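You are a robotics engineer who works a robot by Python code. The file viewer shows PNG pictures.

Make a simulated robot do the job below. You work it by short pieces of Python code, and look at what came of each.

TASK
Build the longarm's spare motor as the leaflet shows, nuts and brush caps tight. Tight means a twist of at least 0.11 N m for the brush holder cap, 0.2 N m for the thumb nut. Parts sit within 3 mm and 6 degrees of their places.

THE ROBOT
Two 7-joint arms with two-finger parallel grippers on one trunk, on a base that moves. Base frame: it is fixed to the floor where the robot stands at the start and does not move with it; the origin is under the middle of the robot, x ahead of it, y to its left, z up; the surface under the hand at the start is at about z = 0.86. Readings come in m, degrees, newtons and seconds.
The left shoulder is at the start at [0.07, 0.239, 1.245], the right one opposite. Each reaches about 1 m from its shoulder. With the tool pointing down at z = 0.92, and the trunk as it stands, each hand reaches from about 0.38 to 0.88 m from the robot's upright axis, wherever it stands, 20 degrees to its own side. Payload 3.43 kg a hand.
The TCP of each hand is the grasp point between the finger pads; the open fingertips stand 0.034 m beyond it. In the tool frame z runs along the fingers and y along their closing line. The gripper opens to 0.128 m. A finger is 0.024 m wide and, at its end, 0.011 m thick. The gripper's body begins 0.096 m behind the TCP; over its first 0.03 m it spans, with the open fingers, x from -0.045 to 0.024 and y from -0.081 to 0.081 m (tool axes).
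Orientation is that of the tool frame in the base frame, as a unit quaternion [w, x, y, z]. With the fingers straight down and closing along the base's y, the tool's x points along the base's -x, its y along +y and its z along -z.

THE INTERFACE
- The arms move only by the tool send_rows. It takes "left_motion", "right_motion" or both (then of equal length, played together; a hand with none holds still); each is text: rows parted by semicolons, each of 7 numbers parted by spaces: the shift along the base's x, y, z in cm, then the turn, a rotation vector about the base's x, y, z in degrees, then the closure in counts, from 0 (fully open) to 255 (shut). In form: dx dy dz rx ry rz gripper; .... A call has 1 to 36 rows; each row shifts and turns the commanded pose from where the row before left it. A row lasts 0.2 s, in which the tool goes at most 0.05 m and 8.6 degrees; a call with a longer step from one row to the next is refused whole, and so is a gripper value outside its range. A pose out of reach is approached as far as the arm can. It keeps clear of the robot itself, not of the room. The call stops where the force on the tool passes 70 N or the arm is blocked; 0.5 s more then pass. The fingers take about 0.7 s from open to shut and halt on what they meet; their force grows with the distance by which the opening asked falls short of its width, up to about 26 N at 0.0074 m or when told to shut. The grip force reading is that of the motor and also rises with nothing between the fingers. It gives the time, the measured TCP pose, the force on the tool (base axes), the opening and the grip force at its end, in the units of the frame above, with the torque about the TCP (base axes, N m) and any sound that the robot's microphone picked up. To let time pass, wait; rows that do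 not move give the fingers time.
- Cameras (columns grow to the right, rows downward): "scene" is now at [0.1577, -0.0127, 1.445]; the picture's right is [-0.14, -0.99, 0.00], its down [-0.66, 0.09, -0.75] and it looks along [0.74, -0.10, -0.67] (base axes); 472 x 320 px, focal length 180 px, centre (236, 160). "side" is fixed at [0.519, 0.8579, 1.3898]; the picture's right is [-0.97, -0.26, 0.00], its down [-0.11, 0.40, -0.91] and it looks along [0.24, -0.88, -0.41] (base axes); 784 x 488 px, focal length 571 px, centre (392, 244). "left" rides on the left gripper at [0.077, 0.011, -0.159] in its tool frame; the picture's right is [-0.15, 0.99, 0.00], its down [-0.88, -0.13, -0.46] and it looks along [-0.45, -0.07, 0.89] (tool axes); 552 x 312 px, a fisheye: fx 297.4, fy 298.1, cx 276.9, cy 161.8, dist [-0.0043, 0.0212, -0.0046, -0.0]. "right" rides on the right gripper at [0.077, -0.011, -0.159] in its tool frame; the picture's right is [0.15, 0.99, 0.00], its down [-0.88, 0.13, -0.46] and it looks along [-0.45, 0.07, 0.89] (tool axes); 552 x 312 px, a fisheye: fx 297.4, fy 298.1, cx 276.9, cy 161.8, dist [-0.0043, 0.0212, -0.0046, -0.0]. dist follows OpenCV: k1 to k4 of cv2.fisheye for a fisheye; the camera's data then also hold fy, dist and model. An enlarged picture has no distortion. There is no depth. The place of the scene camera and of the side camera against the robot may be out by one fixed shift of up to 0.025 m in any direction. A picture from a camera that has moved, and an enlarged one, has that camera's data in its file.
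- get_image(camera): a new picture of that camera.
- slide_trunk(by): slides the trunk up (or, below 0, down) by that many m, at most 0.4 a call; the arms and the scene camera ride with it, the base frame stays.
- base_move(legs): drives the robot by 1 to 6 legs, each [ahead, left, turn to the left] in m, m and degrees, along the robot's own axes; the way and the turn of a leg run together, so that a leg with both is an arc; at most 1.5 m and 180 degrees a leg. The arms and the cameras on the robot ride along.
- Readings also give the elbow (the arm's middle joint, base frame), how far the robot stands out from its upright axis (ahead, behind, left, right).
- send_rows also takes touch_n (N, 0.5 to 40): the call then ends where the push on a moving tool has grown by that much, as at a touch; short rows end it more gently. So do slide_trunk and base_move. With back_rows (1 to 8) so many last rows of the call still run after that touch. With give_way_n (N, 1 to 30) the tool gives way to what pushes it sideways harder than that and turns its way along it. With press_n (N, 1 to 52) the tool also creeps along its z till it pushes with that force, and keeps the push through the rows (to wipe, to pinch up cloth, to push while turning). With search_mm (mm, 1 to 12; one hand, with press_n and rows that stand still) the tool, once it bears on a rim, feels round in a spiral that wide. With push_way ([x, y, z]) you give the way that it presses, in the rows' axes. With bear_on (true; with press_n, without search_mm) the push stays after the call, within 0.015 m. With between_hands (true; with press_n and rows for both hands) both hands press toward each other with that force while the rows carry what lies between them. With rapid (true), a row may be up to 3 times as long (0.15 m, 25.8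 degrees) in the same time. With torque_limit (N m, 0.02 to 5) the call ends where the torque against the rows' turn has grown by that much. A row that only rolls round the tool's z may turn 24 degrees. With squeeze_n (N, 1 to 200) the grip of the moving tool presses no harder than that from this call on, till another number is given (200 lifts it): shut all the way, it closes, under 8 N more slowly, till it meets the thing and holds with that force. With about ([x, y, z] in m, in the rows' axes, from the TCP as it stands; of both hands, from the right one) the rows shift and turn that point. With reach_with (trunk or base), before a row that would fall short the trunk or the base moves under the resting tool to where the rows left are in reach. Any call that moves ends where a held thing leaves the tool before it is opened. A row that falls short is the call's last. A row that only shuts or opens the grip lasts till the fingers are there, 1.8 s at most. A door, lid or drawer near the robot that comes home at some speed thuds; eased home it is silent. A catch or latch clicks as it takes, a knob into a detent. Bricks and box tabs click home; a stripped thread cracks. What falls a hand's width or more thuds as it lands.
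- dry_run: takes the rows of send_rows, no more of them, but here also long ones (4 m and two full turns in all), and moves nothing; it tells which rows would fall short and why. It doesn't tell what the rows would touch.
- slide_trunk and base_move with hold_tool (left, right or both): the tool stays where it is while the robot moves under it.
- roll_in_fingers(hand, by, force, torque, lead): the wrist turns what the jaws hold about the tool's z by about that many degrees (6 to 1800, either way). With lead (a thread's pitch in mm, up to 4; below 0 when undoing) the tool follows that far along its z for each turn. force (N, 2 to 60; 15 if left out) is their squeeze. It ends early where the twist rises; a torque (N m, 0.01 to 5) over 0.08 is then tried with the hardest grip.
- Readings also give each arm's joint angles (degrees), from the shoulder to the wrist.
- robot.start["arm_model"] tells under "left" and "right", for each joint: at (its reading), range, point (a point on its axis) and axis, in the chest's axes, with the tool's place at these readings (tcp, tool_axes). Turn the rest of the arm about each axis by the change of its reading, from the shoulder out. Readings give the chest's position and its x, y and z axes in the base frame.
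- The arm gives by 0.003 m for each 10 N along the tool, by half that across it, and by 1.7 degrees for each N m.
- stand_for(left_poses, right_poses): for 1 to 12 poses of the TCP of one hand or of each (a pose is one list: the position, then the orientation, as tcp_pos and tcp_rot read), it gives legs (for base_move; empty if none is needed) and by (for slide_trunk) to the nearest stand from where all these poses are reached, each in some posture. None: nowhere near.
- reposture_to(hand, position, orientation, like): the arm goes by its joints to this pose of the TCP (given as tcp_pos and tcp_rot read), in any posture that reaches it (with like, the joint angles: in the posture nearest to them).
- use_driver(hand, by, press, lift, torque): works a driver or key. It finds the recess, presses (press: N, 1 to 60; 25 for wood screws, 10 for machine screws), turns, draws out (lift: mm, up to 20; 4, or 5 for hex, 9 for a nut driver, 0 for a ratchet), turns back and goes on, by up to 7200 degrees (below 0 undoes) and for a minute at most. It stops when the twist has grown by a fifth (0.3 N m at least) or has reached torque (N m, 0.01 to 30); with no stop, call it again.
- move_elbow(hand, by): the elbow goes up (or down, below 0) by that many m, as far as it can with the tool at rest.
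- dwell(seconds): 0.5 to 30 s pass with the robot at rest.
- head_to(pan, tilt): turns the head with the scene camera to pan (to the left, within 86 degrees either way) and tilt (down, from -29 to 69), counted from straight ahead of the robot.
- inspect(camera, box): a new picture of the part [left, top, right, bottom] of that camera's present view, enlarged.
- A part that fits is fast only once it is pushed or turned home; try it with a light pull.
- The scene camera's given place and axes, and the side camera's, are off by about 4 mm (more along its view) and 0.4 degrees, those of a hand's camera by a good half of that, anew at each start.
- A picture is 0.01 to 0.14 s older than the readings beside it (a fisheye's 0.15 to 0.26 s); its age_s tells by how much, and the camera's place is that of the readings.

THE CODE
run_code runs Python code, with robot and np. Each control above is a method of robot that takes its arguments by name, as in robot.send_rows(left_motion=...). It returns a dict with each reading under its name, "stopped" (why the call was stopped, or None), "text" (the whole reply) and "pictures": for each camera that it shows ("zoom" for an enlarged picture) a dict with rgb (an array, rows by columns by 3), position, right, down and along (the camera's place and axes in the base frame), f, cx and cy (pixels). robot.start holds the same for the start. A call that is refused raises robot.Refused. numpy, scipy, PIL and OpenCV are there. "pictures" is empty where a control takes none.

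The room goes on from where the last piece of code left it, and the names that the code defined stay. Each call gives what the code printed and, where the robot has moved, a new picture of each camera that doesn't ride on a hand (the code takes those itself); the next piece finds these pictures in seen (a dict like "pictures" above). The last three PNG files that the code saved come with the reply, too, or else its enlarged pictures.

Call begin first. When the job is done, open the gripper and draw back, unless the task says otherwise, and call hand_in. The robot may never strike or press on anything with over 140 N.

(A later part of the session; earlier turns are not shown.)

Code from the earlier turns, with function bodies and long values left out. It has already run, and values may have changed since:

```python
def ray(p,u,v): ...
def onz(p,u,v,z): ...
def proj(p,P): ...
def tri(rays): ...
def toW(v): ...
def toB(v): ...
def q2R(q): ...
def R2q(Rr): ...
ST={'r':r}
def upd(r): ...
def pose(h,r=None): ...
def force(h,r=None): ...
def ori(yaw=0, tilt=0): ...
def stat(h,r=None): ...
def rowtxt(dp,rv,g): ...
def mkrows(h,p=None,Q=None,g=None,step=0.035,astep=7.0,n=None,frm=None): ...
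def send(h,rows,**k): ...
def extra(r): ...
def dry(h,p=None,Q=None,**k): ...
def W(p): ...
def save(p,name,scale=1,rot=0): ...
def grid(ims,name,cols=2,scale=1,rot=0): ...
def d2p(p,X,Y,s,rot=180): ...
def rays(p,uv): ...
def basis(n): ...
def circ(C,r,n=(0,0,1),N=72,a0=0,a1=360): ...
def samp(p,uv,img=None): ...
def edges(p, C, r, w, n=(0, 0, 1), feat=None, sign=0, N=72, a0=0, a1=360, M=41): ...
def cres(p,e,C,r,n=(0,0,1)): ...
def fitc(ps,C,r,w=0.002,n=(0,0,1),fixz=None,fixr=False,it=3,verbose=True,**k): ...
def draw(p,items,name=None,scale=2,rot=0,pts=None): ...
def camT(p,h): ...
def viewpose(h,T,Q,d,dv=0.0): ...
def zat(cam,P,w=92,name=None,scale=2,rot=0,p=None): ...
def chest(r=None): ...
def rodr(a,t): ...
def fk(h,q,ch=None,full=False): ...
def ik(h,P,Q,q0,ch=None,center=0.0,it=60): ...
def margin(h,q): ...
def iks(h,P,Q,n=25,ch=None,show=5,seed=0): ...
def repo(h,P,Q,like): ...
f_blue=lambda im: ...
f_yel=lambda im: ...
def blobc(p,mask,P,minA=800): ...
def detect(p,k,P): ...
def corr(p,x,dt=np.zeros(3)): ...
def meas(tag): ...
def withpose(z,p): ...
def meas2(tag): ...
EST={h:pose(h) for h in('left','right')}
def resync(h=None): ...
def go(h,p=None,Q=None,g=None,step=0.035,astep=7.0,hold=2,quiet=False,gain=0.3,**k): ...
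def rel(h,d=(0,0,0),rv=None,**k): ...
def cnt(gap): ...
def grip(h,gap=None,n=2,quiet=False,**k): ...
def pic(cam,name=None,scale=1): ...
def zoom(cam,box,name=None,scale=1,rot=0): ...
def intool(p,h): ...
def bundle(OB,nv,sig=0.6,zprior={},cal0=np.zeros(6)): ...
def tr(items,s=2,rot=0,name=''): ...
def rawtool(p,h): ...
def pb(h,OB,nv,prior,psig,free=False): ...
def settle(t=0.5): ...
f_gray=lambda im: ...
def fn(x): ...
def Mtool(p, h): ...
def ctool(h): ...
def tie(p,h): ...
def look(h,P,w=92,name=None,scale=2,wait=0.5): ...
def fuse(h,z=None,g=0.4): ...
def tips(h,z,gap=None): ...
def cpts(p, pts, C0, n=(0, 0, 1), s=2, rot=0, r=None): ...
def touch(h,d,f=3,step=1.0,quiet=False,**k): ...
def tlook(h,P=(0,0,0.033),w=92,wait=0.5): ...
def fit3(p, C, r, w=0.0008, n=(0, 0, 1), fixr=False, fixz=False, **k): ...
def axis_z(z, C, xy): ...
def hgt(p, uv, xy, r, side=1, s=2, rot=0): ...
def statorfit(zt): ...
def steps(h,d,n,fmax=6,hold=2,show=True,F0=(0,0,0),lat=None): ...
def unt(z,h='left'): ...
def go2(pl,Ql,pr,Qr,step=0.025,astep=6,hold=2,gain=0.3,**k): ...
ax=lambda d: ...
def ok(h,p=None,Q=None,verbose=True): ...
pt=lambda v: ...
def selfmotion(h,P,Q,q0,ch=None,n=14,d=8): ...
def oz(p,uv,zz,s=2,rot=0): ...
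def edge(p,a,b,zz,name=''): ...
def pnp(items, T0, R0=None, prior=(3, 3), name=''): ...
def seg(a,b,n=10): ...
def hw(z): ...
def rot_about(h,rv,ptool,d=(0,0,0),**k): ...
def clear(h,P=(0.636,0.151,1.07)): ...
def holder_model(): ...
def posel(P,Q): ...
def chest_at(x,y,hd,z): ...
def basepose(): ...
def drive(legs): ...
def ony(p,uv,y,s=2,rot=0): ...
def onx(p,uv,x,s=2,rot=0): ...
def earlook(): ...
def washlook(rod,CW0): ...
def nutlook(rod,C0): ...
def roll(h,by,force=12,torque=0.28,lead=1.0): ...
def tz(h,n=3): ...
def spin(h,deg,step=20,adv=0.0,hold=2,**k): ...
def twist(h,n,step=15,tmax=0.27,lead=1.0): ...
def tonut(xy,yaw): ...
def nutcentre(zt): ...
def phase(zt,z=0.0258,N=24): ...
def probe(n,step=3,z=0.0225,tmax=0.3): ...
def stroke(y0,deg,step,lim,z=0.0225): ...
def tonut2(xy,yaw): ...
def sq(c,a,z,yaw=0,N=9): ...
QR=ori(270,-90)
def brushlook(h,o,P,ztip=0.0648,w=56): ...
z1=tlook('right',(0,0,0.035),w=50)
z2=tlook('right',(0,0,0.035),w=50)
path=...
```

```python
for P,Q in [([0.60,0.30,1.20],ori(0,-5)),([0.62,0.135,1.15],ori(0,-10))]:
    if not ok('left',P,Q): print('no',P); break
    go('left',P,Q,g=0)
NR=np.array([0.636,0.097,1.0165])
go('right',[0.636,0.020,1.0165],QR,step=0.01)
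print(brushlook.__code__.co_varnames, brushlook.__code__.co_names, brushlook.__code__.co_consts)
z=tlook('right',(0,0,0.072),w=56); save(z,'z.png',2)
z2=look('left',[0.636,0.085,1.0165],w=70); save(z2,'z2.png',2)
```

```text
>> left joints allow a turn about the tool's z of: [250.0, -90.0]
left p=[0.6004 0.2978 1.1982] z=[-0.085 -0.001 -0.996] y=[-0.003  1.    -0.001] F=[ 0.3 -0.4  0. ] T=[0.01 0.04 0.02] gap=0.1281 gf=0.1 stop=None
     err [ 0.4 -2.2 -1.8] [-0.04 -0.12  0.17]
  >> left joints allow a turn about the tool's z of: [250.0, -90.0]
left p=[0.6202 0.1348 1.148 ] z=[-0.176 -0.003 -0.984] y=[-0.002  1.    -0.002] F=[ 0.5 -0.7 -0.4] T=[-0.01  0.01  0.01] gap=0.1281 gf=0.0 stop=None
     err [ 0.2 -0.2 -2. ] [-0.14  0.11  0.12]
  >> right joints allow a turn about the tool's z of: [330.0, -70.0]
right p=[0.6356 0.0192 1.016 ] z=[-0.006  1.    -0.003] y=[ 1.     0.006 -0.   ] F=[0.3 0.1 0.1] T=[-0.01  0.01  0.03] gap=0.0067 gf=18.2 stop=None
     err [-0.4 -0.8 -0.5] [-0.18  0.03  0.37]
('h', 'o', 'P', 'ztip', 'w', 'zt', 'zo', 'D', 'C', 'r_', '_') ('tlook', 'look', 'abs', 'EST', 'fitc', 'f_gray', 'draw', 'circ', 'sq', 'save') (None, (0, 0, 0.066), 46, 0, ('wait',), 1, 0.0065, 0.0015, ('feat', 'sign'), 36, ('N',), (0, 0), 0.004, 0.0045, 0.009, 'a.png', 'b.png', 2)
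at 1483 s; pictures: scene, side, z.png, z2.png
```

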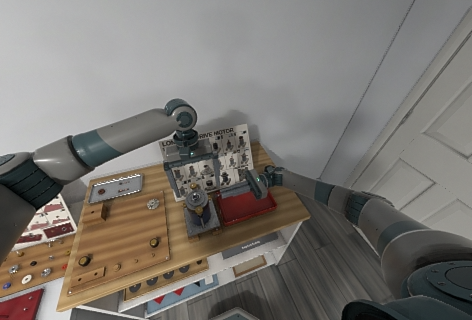

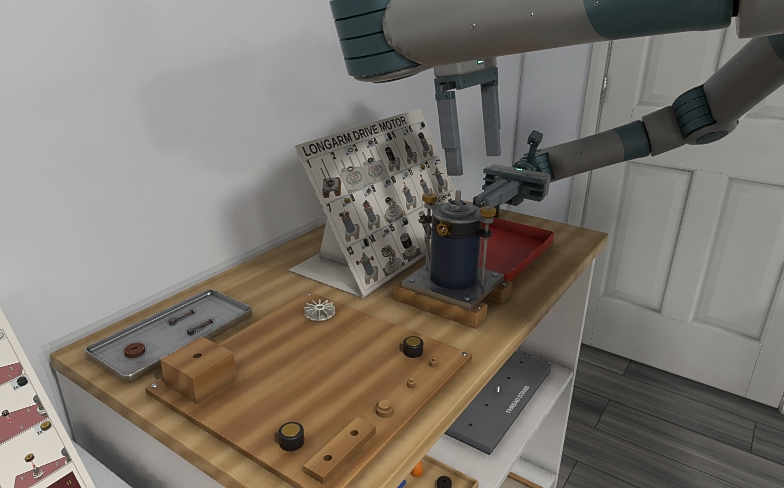

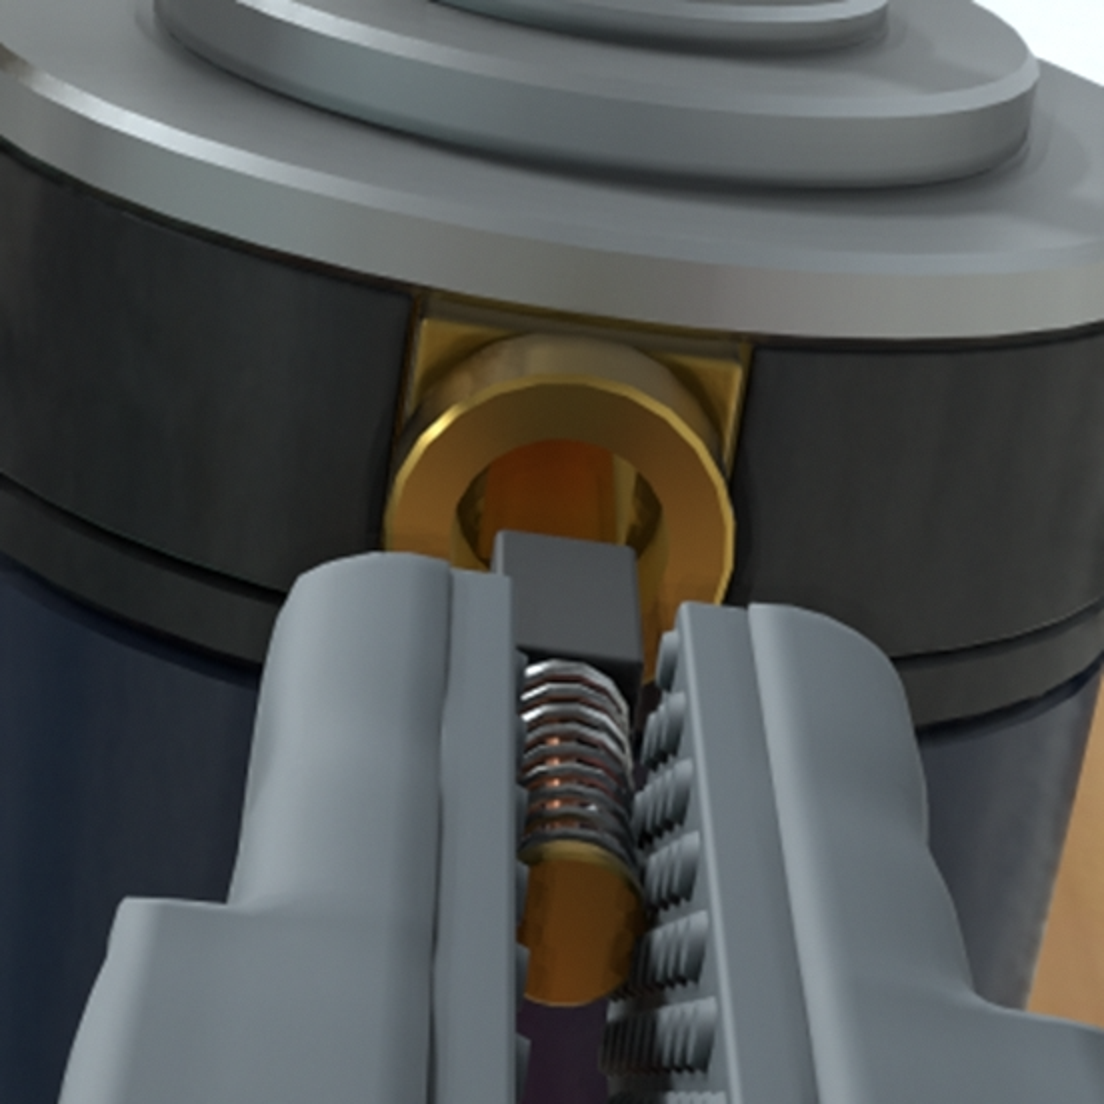

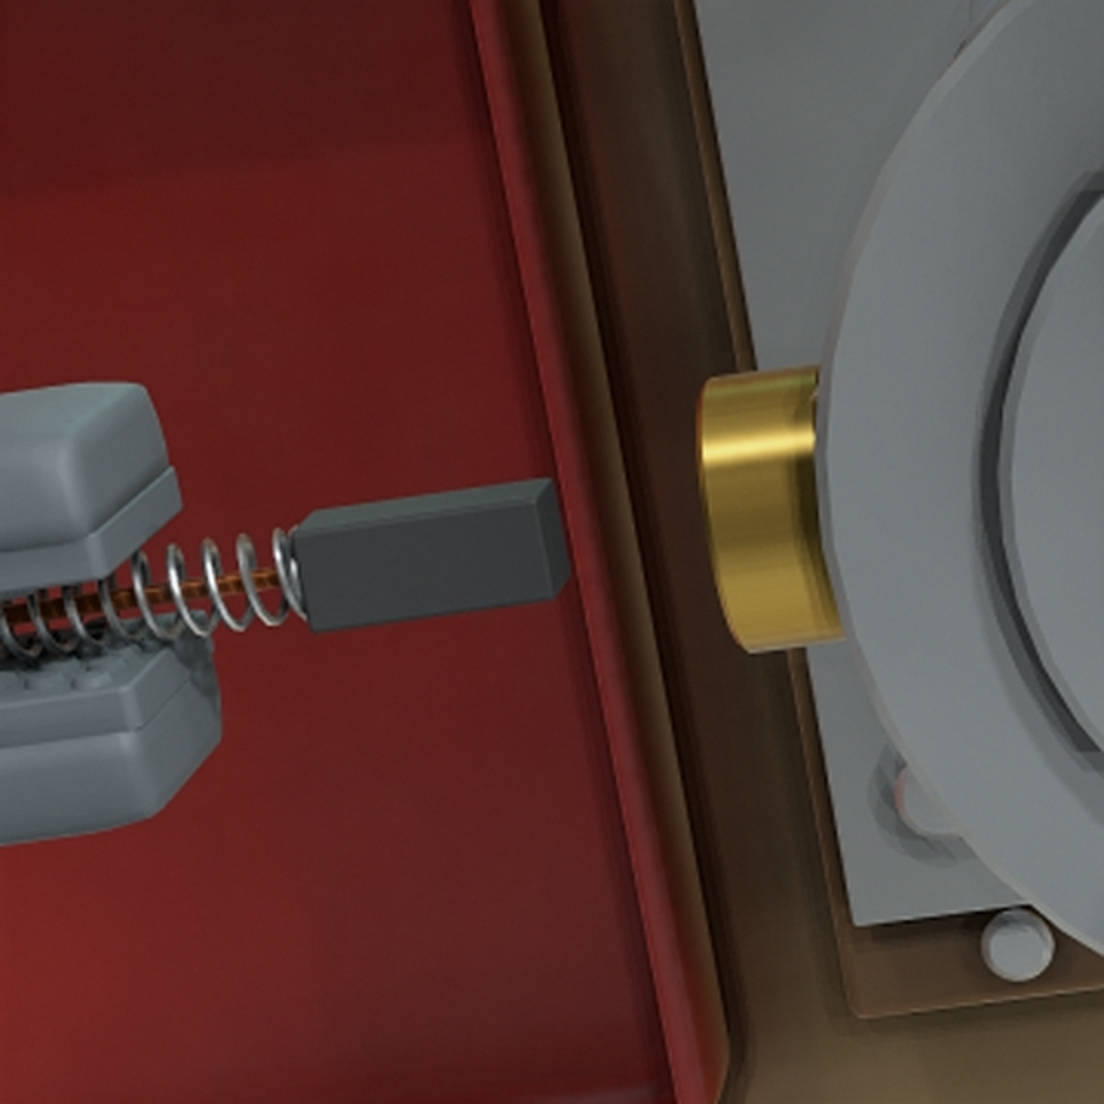

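```python
for uv in [(497,531),(632,546)]: print('tip',oz(z,uv,0.065).round(4))
for uv in [(642,667)]: print('rear',oz(z,uv,0.046).round(4))
# neck rim points
pts=[(386,520),(398,462),(440,413),(500,385),(560,378),(640,395),(700,440),(733,510),(728,585)]
P=np.array([oz(z,uv,0.0768) for uv in pts])
A=np.c_[2*P[:,0],2*P[:,1],np.ones(len(P))]; s_=np.linalg.lstsq(A,(P[:,:2]**2).sum(1),rcond=None)[0]
print('neck',s_[:2],2*np.sqrt(s_[2]+s_[0]**2+s_[1]**2))
pts=[(456,520),(475,473),(520,446),(565,439),(620,455),(652,490),(661,530),(470,560)]
P=np.array([oz(z,uv,0.0768) for uv in pts])
A=np.c_[2*P[:,0],2*P[:,1],np.ones(len(P))]; s_=np.linalg.lstsq(A,(P[:,:2]**2).sum(1),rcond=None)[0]
print('bore',s_[:2],2*np.sqrt(s_[2]+s_[0]**2+s_[1]**2))
for uv in [(540,496),(557,597),(296,531),(313,631)]: print('obs carbon top',oz(z2,uv,1.0205).round(4))
for uv in [(708,379),(750,651),(815,367),(843,639)]: print('obs neck',oz(z2,uv,1.0165).round(4))
```

```text
tip [ 0.0039 -0.0041  0.065 ]
tip [0.0041 0.0036 0.065 ]
rear [0.0039 0.0037 0.046 ]
neck [-0.0005  0.0001] 0.021131019948803155
bore [0.0004 0.0001] 0.011923776744934153
obs carbon top [0.63   0.0847 1.0205]
obs carbon top [0.6378 0.0846 1.0205]
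obs carbon top [0.6302 0.066  1.0205]
obs carbon top [0.638  0.0657 1.0205]
obs neck [0.6237 0.0981 1.0165]
obs neck [0.6449 0.0977 1.0165]
obs neck [0.6239 0.1062 1.0165]
obs neck [0.6449 0.1049 1.0165]
at 1483 s; pictures: none, as the robot has not moved
```

```python
rel('right',[0.3,10,-0.5],step=0.005,gain=0)
z=tlook('right',(0,0,0.066),w=46); 
draw(z,[circ([0,0,0.068],0.0105),circ([0,0,0.068],0.006)],'z.png')
z2=look('left',[0.635,0.095,1.0165],w=50); save(z2,'z2.png',2)
print(EST['right'][0])
```

```text
>> right joints allow a turn about the tool's z of: [330.0, -70.0]
right p=[0.6363 0.0297 1.0165] z=[-0.003  1.    -0.002] y=[1.    0.003 0.   ] F=[0.2 0.2 0.2] T=[-0.03  0.04  0.  ] gap=0.0067 gf=18.1 stop=None
     err [ 0.1 -0.   0.6] [-0.06 -0.03  0.08]
[0.6362 0.0298 1.0158]
at 1485 s; pictures: scene, side, z.png, z2.png
```

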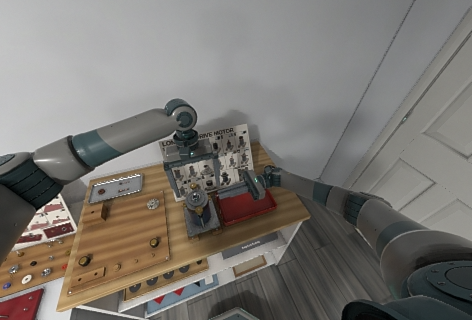

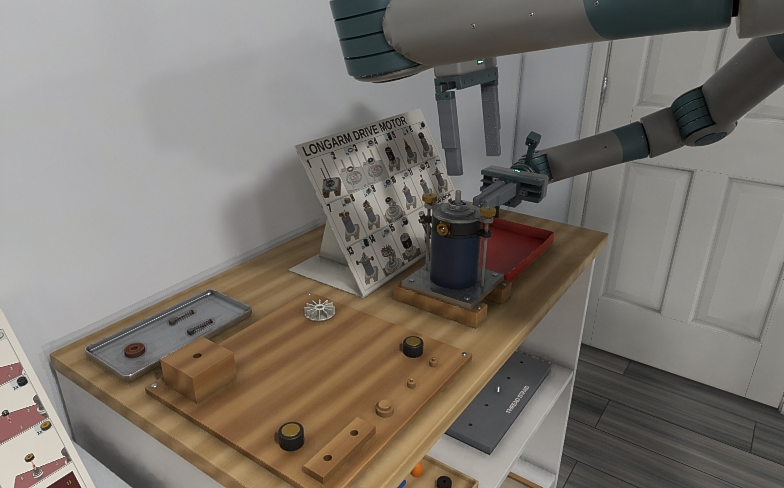

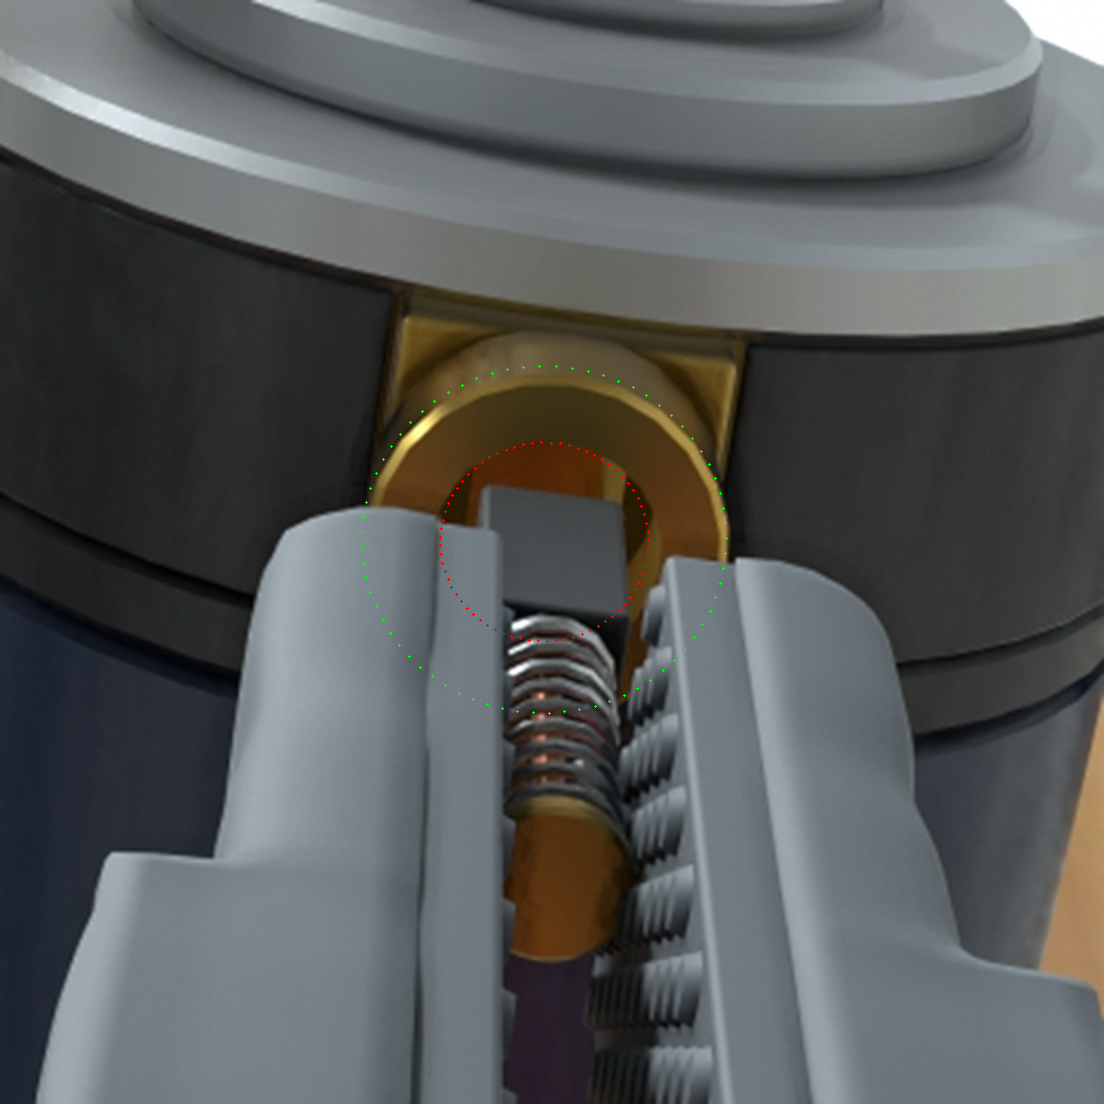

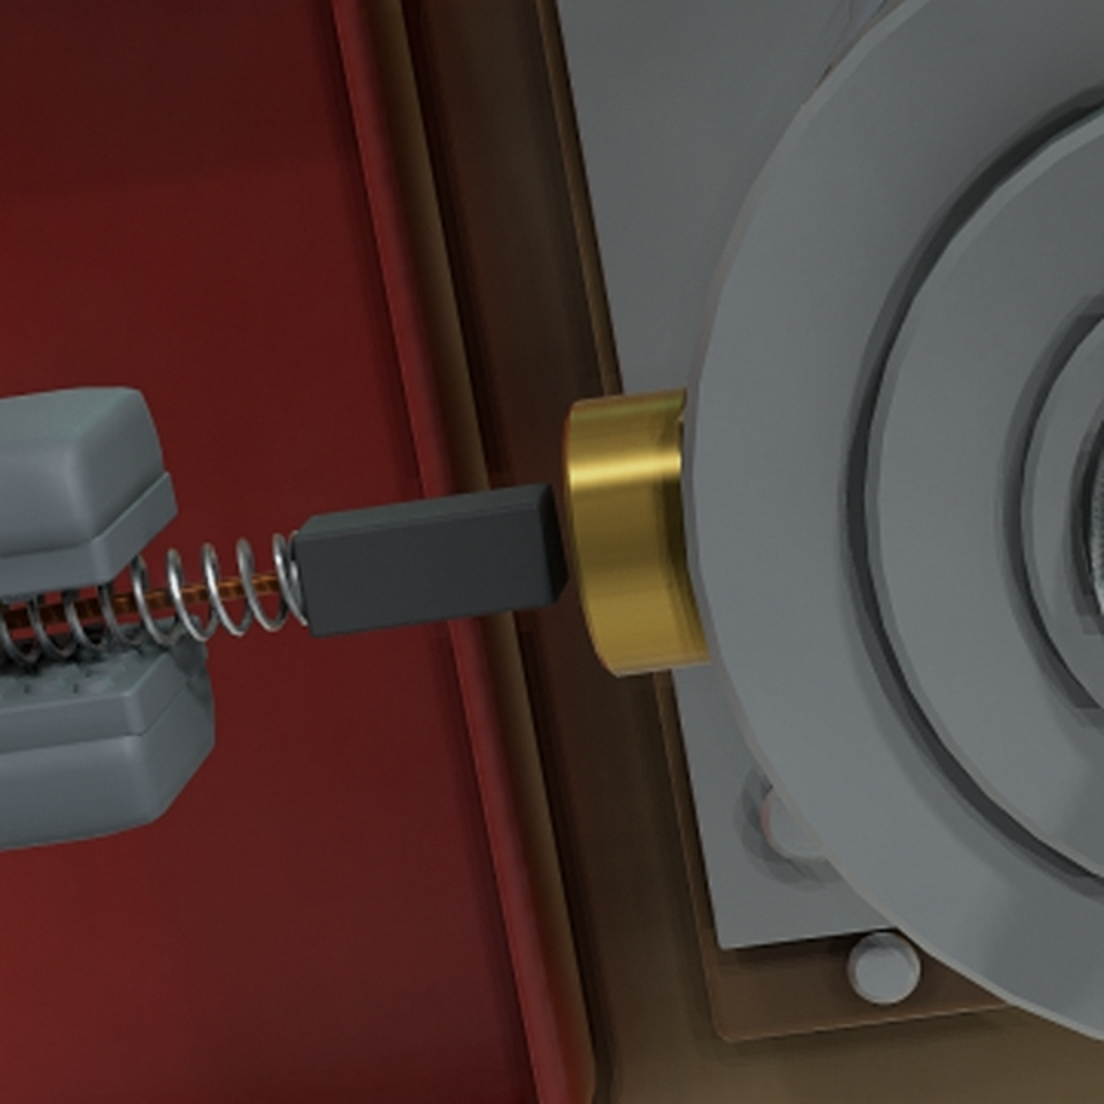

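```python
res=steps('right',[0,1.5,0],12,fmax=1.8)
z=tlook('right',(0,0,0.05),w=46); 
z2=look('left',[0.635,0.095,1.0165],w=50); grid([z,z2],'z.png')
print(EST['right'][0])
```

```text
0 cmd [ 636.2   31.3 1015.8] meas [ 635.6   31.2 1017.2] F [-0.  -0.  -0.2] T [-0.04  0.02 -0.01]  
1 cmd [ 636.2   32.8 1015.8] meas [ 636.    32.4 1016.4] F [ 0.   0.5 -0. ] T [-0.03 -0.   -0.01]  
2 cmd [ 636.2   34.3 1015.8] meas [ 636.2   34.7 1017.6] F [0.4 0.  0.5] T [-0.01 -0.01  0.02]  
3 cmd [ 636.2   35.8 1015.8] meas [ 636.    36.  1017.8] F [-0.3  0.1 -0.3] T [ 0.01 -0.01 -0.01]  
4 cmd [ 636.2   37.3 1015.8] meas [ 634.3   38.1 1016.2] F [ 0.   0.1 -0.1] T [-0.03  0.03 -0.01]  
5 cmd [ 636.2   38.8 1015.8] meas [ 637.    40.1 1016.4] F [ 0.1  0.2 -0.2] T [0.05 0.02 0.  ]  
6 cmd [ 636.2   40.3 1015.8] meas [ 635.7   41.  1016.3] F [-0.2  0.   0.3] T [ 0.01 -0.01  0.01]  
7 cmd [ 636.2   41.8 1015.8] meas [ 636.1   42.8 1016.7] F [ 0.5  0.3 -0.1] T [-0.01 -0.04  0.01]  
8 cmd [ 636.2   43.3 1015.8] meas [ 636.7   43.9 1017.8] F [-0.3  0.4 -0.6] T [0.02 0.02 0.  ]  
9 cmd [ 636.2   44.8 1015.8] meas [ 636.3   45.3 1015.6] F [-0.1  0.1 -0.1] T [ 0.01 -0.03  0.01]  
10 cmd [ 636.2   46.3 1015.8] meas [ 636.5   46.  1016.1] F [ 0.1  0.2 -0.1] T [ 0.01  0.04 -0.02]  
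11 cmd [ 636.2   47.8 1015.8] meas [ 635.    48.4 1016.2] F [0.2 0.2 0.1] T [ 0.   -0.01  0.  ]  
[0.6362 0.0478 1.0158]
at 1495 s; pictures: scene, side, z.png
```

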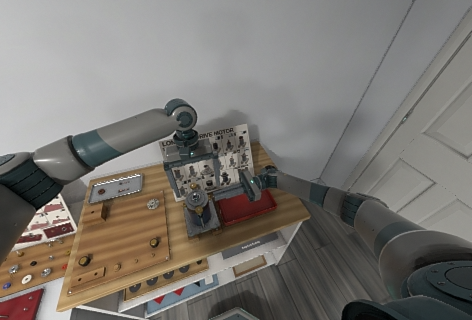

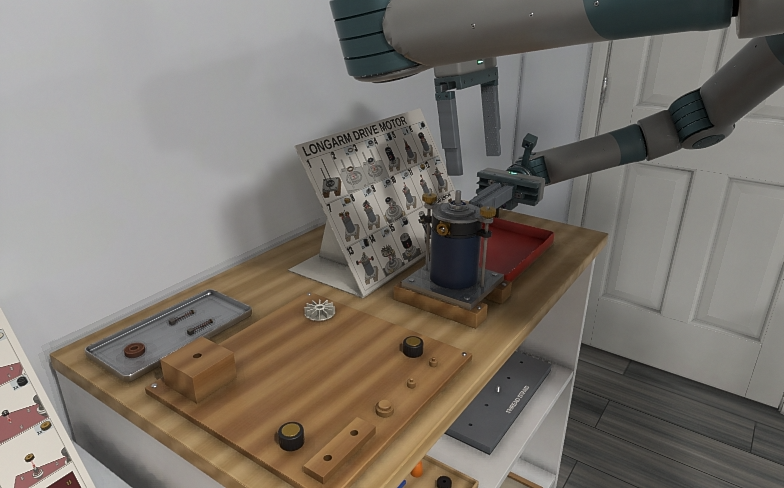

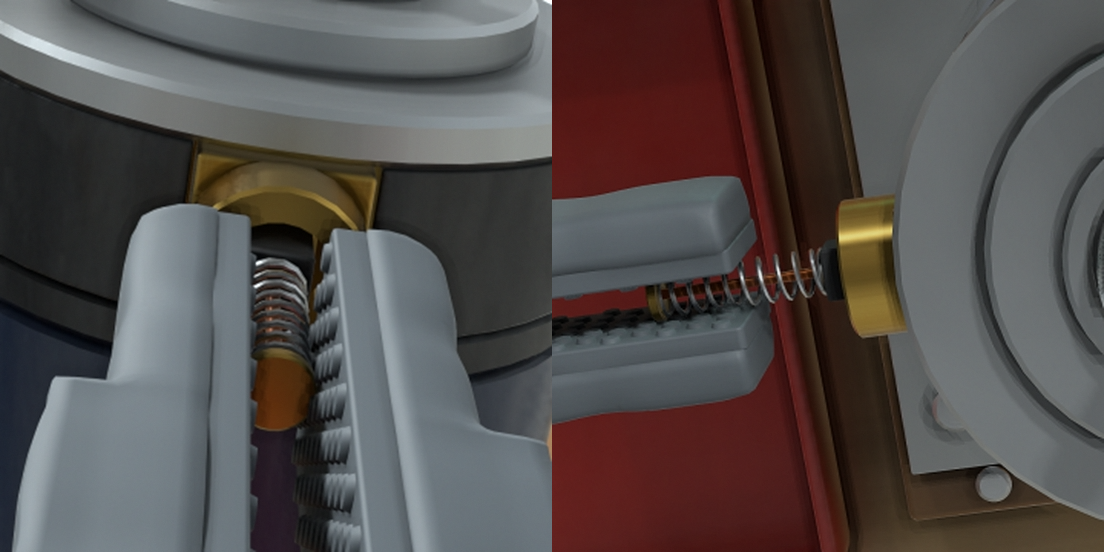

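```python
res=steps('right',[0,1.9,0],7,fmax=1.8)
z=tlook('right',(0,0,0.04),w=46); 
z2=look('left',[0.635,0.095,1.0165],w=50); grid([z,z2],'z.png')
print(EST['right'][0])
```

```text
0 cmd [ 636.2   49.7 1015.8] meas [ 636.5   49.7 1015.9] F [-0.1 -0.5 -0.1] T [-0.04  0.01  0.04]  
1 cmd [ 636.2   51.6 1015.8] meas [ 636.9   51.3 1015.6] F [ 0.5  0.3 -0.2] T [0.02 0.02 0.01]  
2 cmd [ 636.2   53.5 1015.8] meas [ 636.7   54.1 1016.6] F [ 0.1  0.4 -0.2] T [-0.02  0.02 -0.02]  
3 cmd [ 636.2   55.4 1015.8] meas [ 635.6   54.9 1017.2] F [-0.2  0.2 -0.1] T [ 0.02 -0.05  0.  ]  
4 cmd [ 636.2   57.3 1015.8] meas [ 635.4   57.2 1016.5] F [ 0.3 -0.  -0.2] T [ 0.   -0.03  0.  ]  
5 cmd [ 636.2   59.2 1015.8] meas [ 635.1   59.6 1016.6] F [ 0.1  0.1 -0. ] T [-0.01 -0.   -0.03]  
6 cmd [ 636.2   61.1 1015.8] meas [ 634.5   61.4 1015.9] F [-0.3  0.5 -0.8] T [-0.    0.01  0.  ]  
[0.6362 0.0611 1.0158]
at 1501 s; pictures: scene, side, z.png
```

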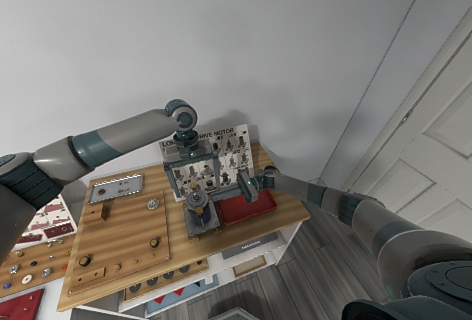

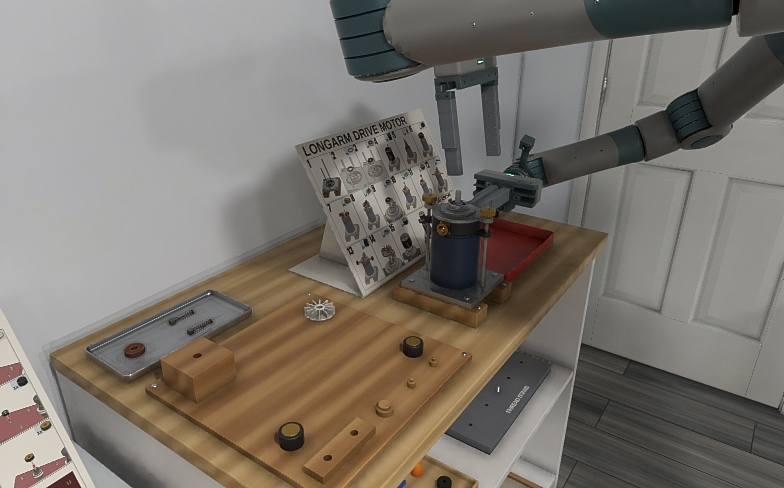

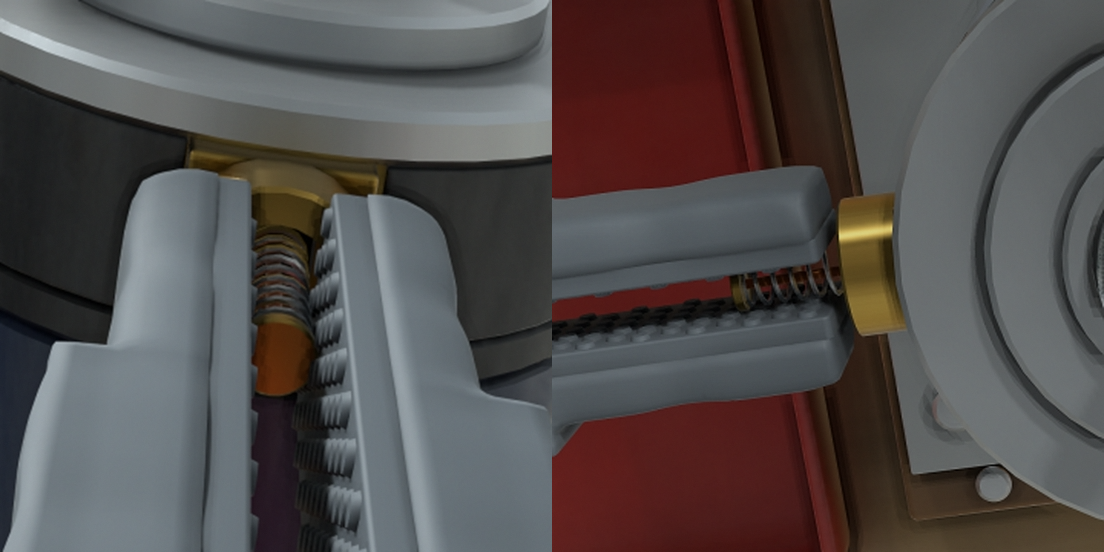

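```python
grip('right',0.018,n=5)
rel('right',[0,-22,0],step=0.006,gain=0)
za=look('left',[0.635,0.09,1.0165],w=50)
grip('right',0.001,n=5)
zb=look('left',[0.635,0.09,1.0165],w=50)
grid([za,zb],'z.png')
```

```text
>> right joints allow a turn about the tool's z of: [330.0, -70.0]
right p=[0.6345 0.0612 1.0157] z=[-0.006  1.    -0.003] y=[ 1.     0.006 -0.   ] F=[ 0.   0.1 -0. ] T=[-0.02 -0.02 -0.01] gap=0.0175 gf=0.1 stop=None
  >> right joints allow a turn about the tool's z of: [330.0, -70.0]
right p=[0.6375 0.0389 1.0158] z=[-0.005  1.    -0.002] y=[ 1.     0.005 -0.002] F=[ 0.  -0.3  0.6] T=[-0.03  0.02  0.03] gap=0.0175 gf=0.1 stop=None
     err [ 1.4 -0.2 -0.1] [-0.08  0.09  0.19]
  >> right joints allow a turn about the tool's z of: [330.0, -70.0]
right p=[0.6361 0.0397 1.0159] z=[-0.005  1.    -0.001] y=[ 1.     0.005 -0.004] F=[0.2 0.1 0.1] T=[-0.01 -0.    0.03] gap=0.0 gf=10.2 stop=None
at 1506 s; pictures: scene, side, z.png
```

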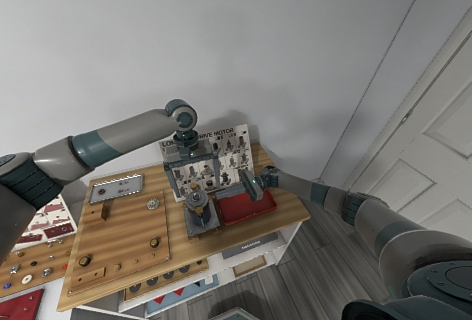

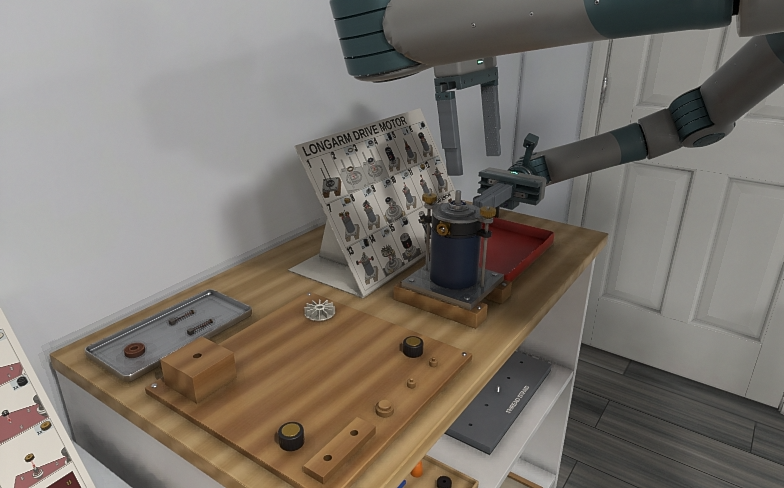

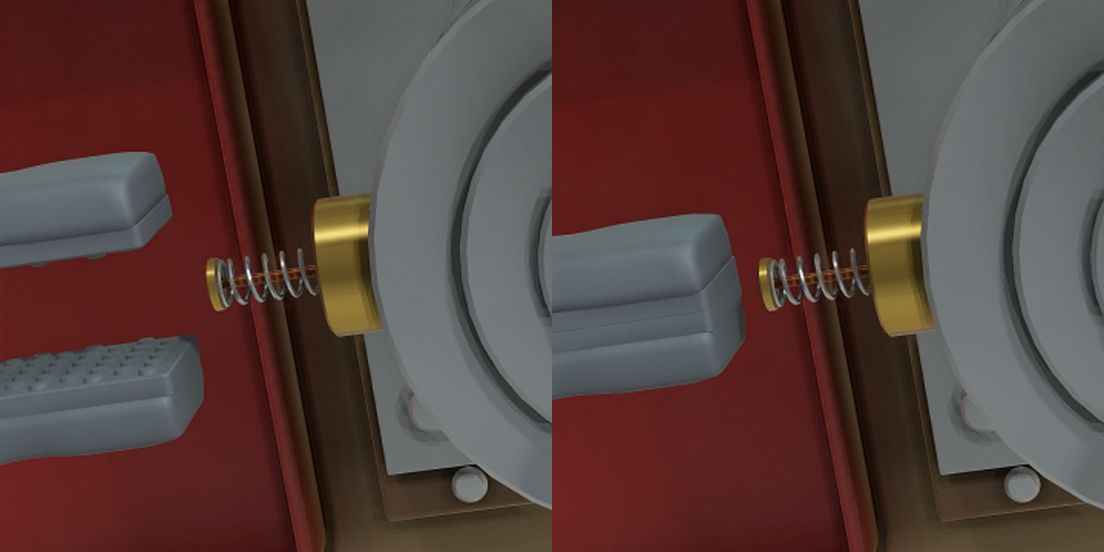

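```python
res=steps('right',[0,2,0],7,fmax=2.0)
res=steps('right',[0,1,0],8,fmax=2.0)
za=look('left',[0.635,0.09,1.0165],w=50)
print(EST['right'][0])
rel('right',[0,-25,0],step=0.008,gain=0)
zb=look('left',[0.635,0.09,1.0165],w=50)
grid([za,zb],'z.png')
```

```text
0 cmd [ 636.2   41.1 1015.8] meas [ 636.1   42.  1015.6] F [ 0.   0.4 -0. ] T [-0.01  0.02  0.  ]  
1 cmd [ 636.2   43.1 1015.8] meas [ 636.2   43.4 1016.7] F [-0.1 -0.4  0.2] T [ 0.02 -0.02  0.01]  
2 cmd [ 636.2   45.1 1015.8] meas [ 636.5   45.8 1016.8] F [0.1 0.1 0.1] T [ 0.02 -0.02  0.  ]  
3 cmd [ 636.2   47.1 1015.8] meas [ 636.1   46.7 1017.6] F [-0.2 -0.3 -0.2] T [-0.03 -0.01  0.  ]  
4 cmd [ 636.2   49.1 1015.8] meas [ 636.    50.4 1015.4] F [0.1 0.  0.1] T [-0.01  0.01 -0.01]  
5 cmd [ 636.2   51.1 1015.8] meas [ 637.7   52.2 1016.4] F [0.2 0.2 0.1] T [ 0.02 -0.02  0.01]  
6 cmd [ 636.2   53.1 1015.8] meas [ 636.6   53.5 1015.6] F [-0.2  0.4 -0.2] T [-0.02 -0.02  0.  ]  
0 cmd [ 636.2   54.1 1015.8] meas [ 636.2   54.6 1015.7] F [-0.2  0.2 -0.2] T [ 0.02  0.01 -0.03]  
1 cmd [ 636.2   55.1 1015.8] meas [ 636.2   55.  1017.6] F [-0.3 -0.5 -0.1] T [0.02 0.01 0.  ]  
2 cmd [ 636.2   56.1 1015.8] meas [ 636.6   57.7 1017.4] F [ 0.1 -0.2  0.1] T [0.   0.   0.01]  
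3 cmd [ 636.2   57.1 1015.8] meas [ 636.6   57.7 1017.4] F [-0.1 -1.2  1. ] T [-0.01 -0.01  0.02]  
4 cmd [ 636.2   58.1 1015.8] meas [ 636.7   57.7 1017.4] F [ 0.5 -3.3  0.7] T [ 0.05 -0.   -0.03]  
[0.6362 0.0581 1.0158]
  >> right joints allow a turn about the tool's z of: [330.0, -70.0]
right p=[0.6374 0.0335 1.0166] z=[-0.005  1.    -0.001] y=[ 1.     0.005 -0.004] F=[-0.1 -0.5  0.1] T=[-0.    0.03 -0.01] gap=0.0 gf=10.3 stop=None
     err [1.2 0.4 0.7] [0.01 0.22 0.19]
at 1517 s; pictures: scene, side, z.png
```

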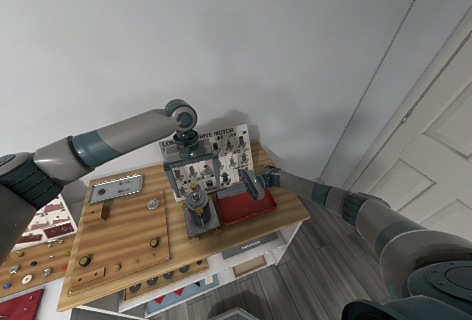

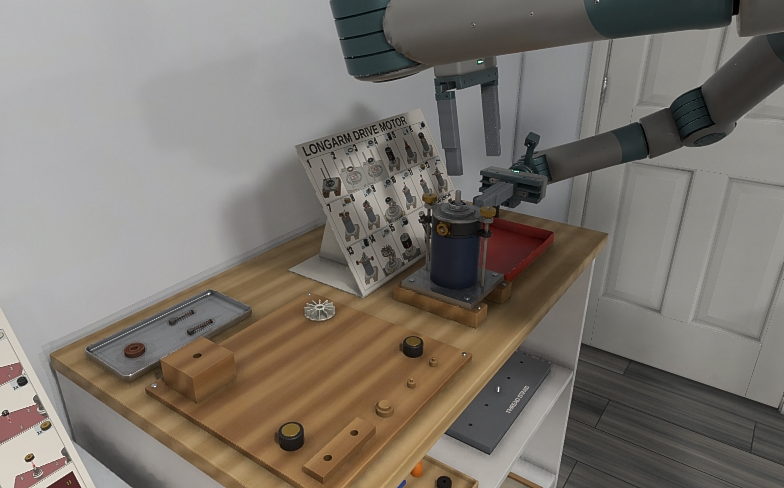

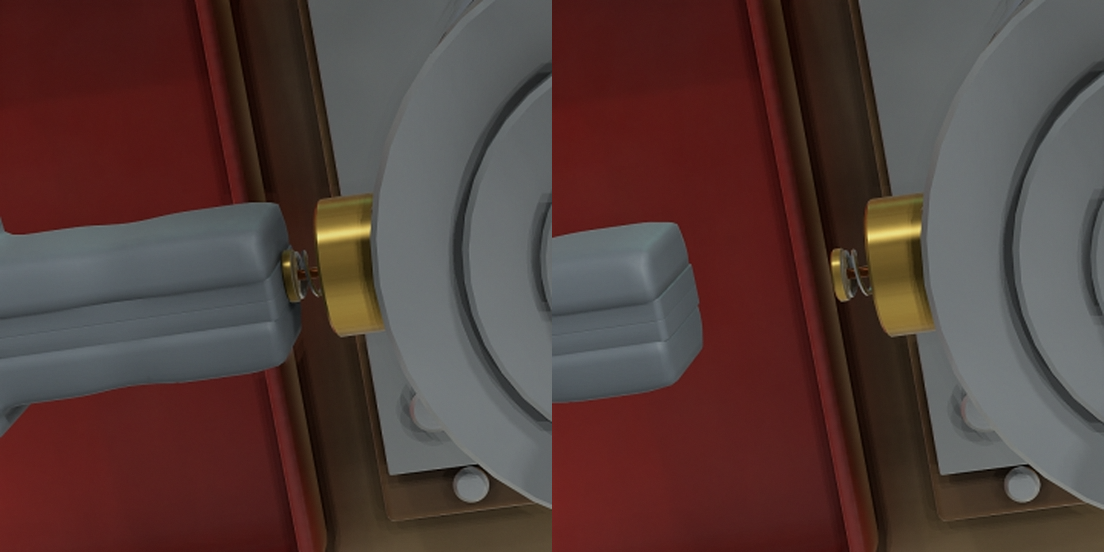

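```python
CAPL=np.array([0.6113,0.5987,0.891])
for P,Q in [([0.61,0.30,1.18],ori(0,0)),([0.611,0.599,1.10],ori(0,0)),([0.611,0.599,0.96],ori(0,0))]:
    if not ok('left',P,Q): print('no',P); break
    go('left',P,Q,g=cnt(0.048))
path=[([0.636,-0.058,1.05],ori(270,-80)),([0.63,-0.11,1.10],ori(270,-50)),([0.62,-0.13,1.14],ori(265,-20)),([0.62,-0.05,1.18],ori(225,-5)),([0.655,0.165,1.17],ori(180,-10))]
for P,Q in path:
    if not ok('right',P,Q): print('not ok',P); break
    go('right',P,Q,g=0,quiet=True)
stat('right')
z=look('left',CAPL,w=92)
C,r_,_=fitc([z],CAPL,0.011,w=0.003,fixz=0.891,feat=f_yel,sign=-1)
draw(z,[circ(C,r_),circ(C,0.015)],'z.png')
```

```text
>> left joints allow a turn about the tool's z of: [250.0, -90.0]
left p=[0.6098 0.3012 1.1797] z=[ 0.003  0.005 -1.   ] y=[0.003 1.    0.005] F=[-0.4 -0.1 -0.2] T=[-0.03 -0.    0.02] gap=0.0917 gf=0.5 stop=None
     err [-0.2  1.2 -0.3] [ 0.27 -0.19 -0.15]
  >> left joints allow a turn about the tool's z of: [210.0, -130.0]
left p=[0.6115 0.5956 1.1035] z=[-0.002  0.002 -1.   ] y=[-0.003  1.     0.002] F=[ 0.2  0.1 -0.3] T=[ 0.01 -0.04  0.  ] gap=0.0477 gf=0.1 stop=None
     err [ 0.5 -3.4  3.5] [0.09 0.13 0.19]
  >> left joints allow a turn about the tool's z of: [210.0, -130.0]
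left p=[0.6112 0.6005 0.96  ] z=[-0.002  0.002 -1.   ] y=[-0.003  1.     0.002] F=[ 0.5  0.5 -0.6] T=[-0.02  0.03 -0.01] gap=0.0477 gf=0.0 stop=None
     err [ 0.2  1.5 -0. ] [0.09 0.13 0.19]
right p=[0.6545 0.1639 1.1712] z=[ 0.176 -0.001 -0.984] y=[ 0.006 -1.     0.002] F=[ 0.3  0.2 -0.4] T=[ 0.01 -0.01  0.01] gap=0.1279 gf=0.1 stop=None
circle [0.6122 0.5968 0.891 ] dia 22.28 mad 0.037 n 76
at 1534 s; pictures: scene, side, z.png
```

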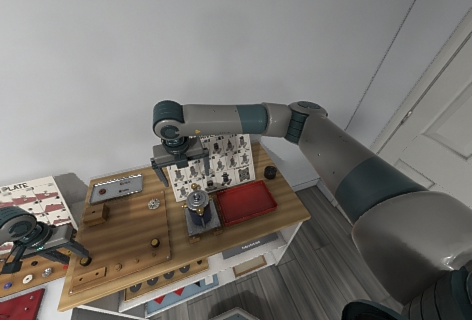

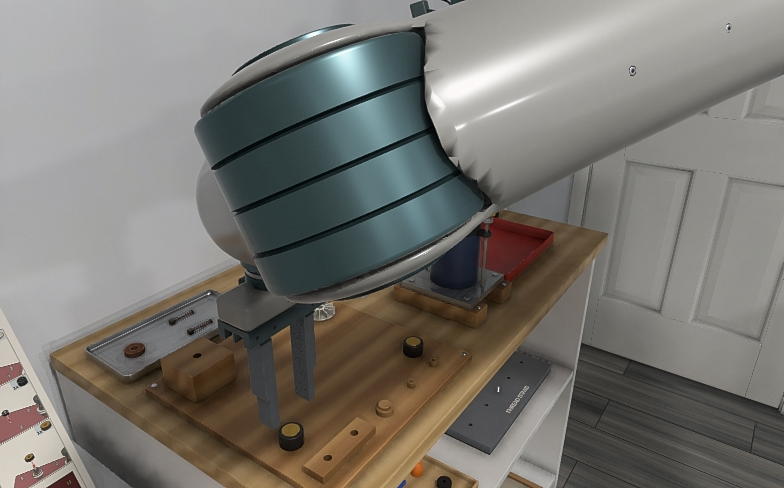

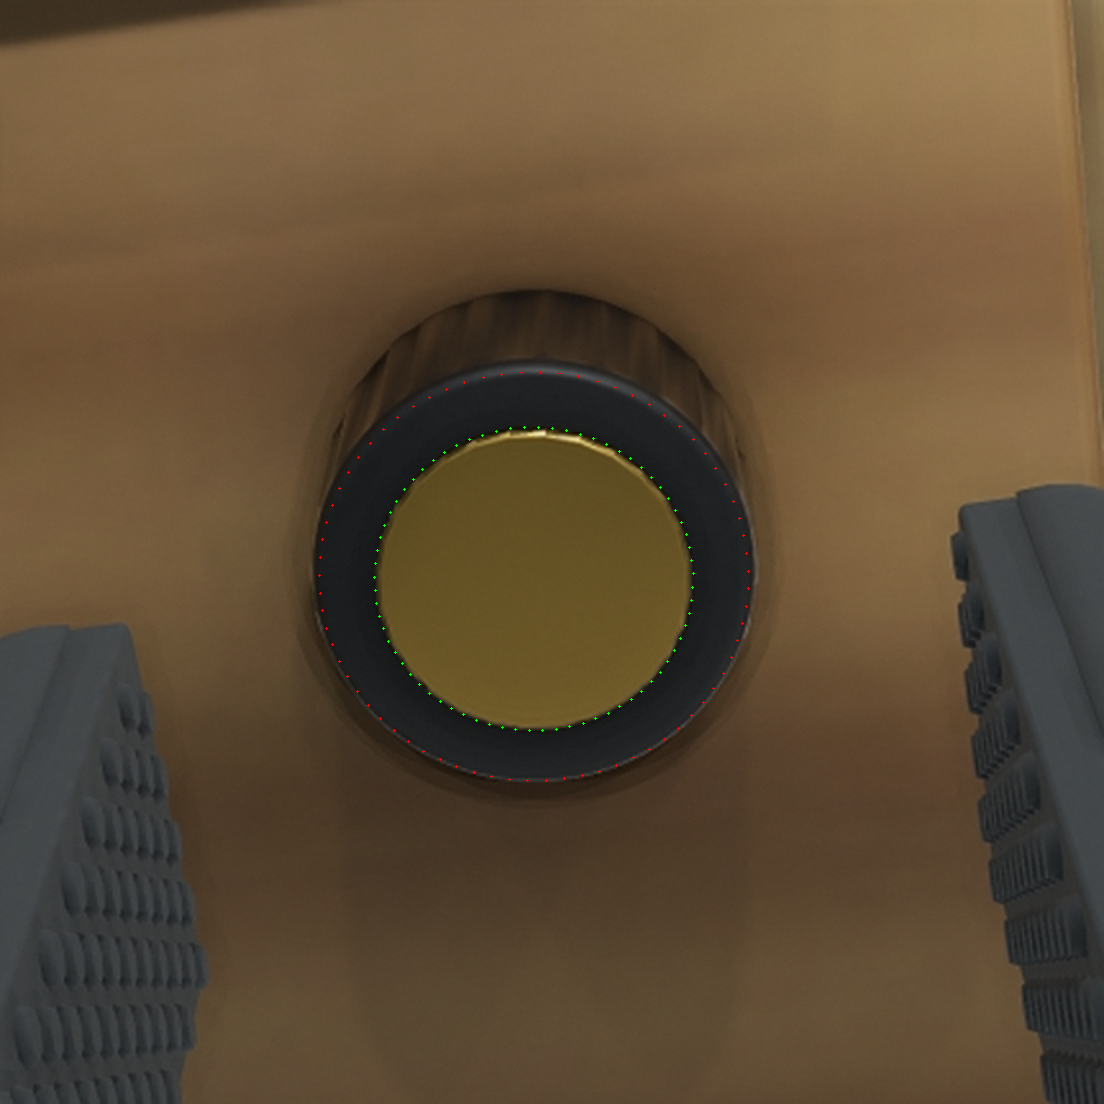

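```python
rel('left',[0.9,-2.8,-35],step=0.012,gain=0)
z=tlook('left',(0,0,0.033),w=92)
C,r_,_=fitc([z],[0,0,0.034],0.01114,w=0.003,fixr=True,feat=f_yel,sign=-1)
print(EST['left'][0])
rel('left',[-C[0]*1000,C[1]*1000,-14.5],step=0.006,gain=0)
z=tlook('left',(0,0,0.025),w=92)
C,r_,_=fitc([z],[0,0,0.0195],0.01114,w=0.003,fixr=True,feat=f_yel,sign=-1)
print(EST['left'][0])
draw(z,[circ(C,r_),circ([0,0,C[2]],0.0155)],'z.png')
```

```text
>> left joints allow a turn about the tool's z of: [210.0, -130.0]
left p=[0.6119 0.5987 0.9245] z=[-0.002 -0.    -1.   ] y=[-0.003  1.    -0.   ] F=[ 0.3 -0.  -0.5] T=[ 0.01 -0.03 -0.01] gap=0.0477 gf=0.0 stop=None
     err [-0.   2.1 -0.5] [-0.05  0.07  0.13]
circle [-0.0003  0.0008  0.034 ] dia 22.28 mad 0.047 n 76
[0.612  0.5966 0.925 ]
  >> left joints allow a turn about the tool's z of: [210.0, -130.0]
left p=[0.6119 0.5977 0.9094] z=[-0.002  0.002 -1.   ] y=[-0.003  1.     0.002] F=[-0.  -0.3 -0.4] T=[-0.   -0.02 -0.03] gap=0.0477 gf=0.1 stop=None
     err [-0.4  0.3 -1.1] [0.07 0.09 0.13]
circle [0.0003 0.0008 0.0193] dia 22.28 mad 0.05 n 76
[0.6123 0.5974 0.9105]
at 1537 s; pictures: scene, side, z.png
```

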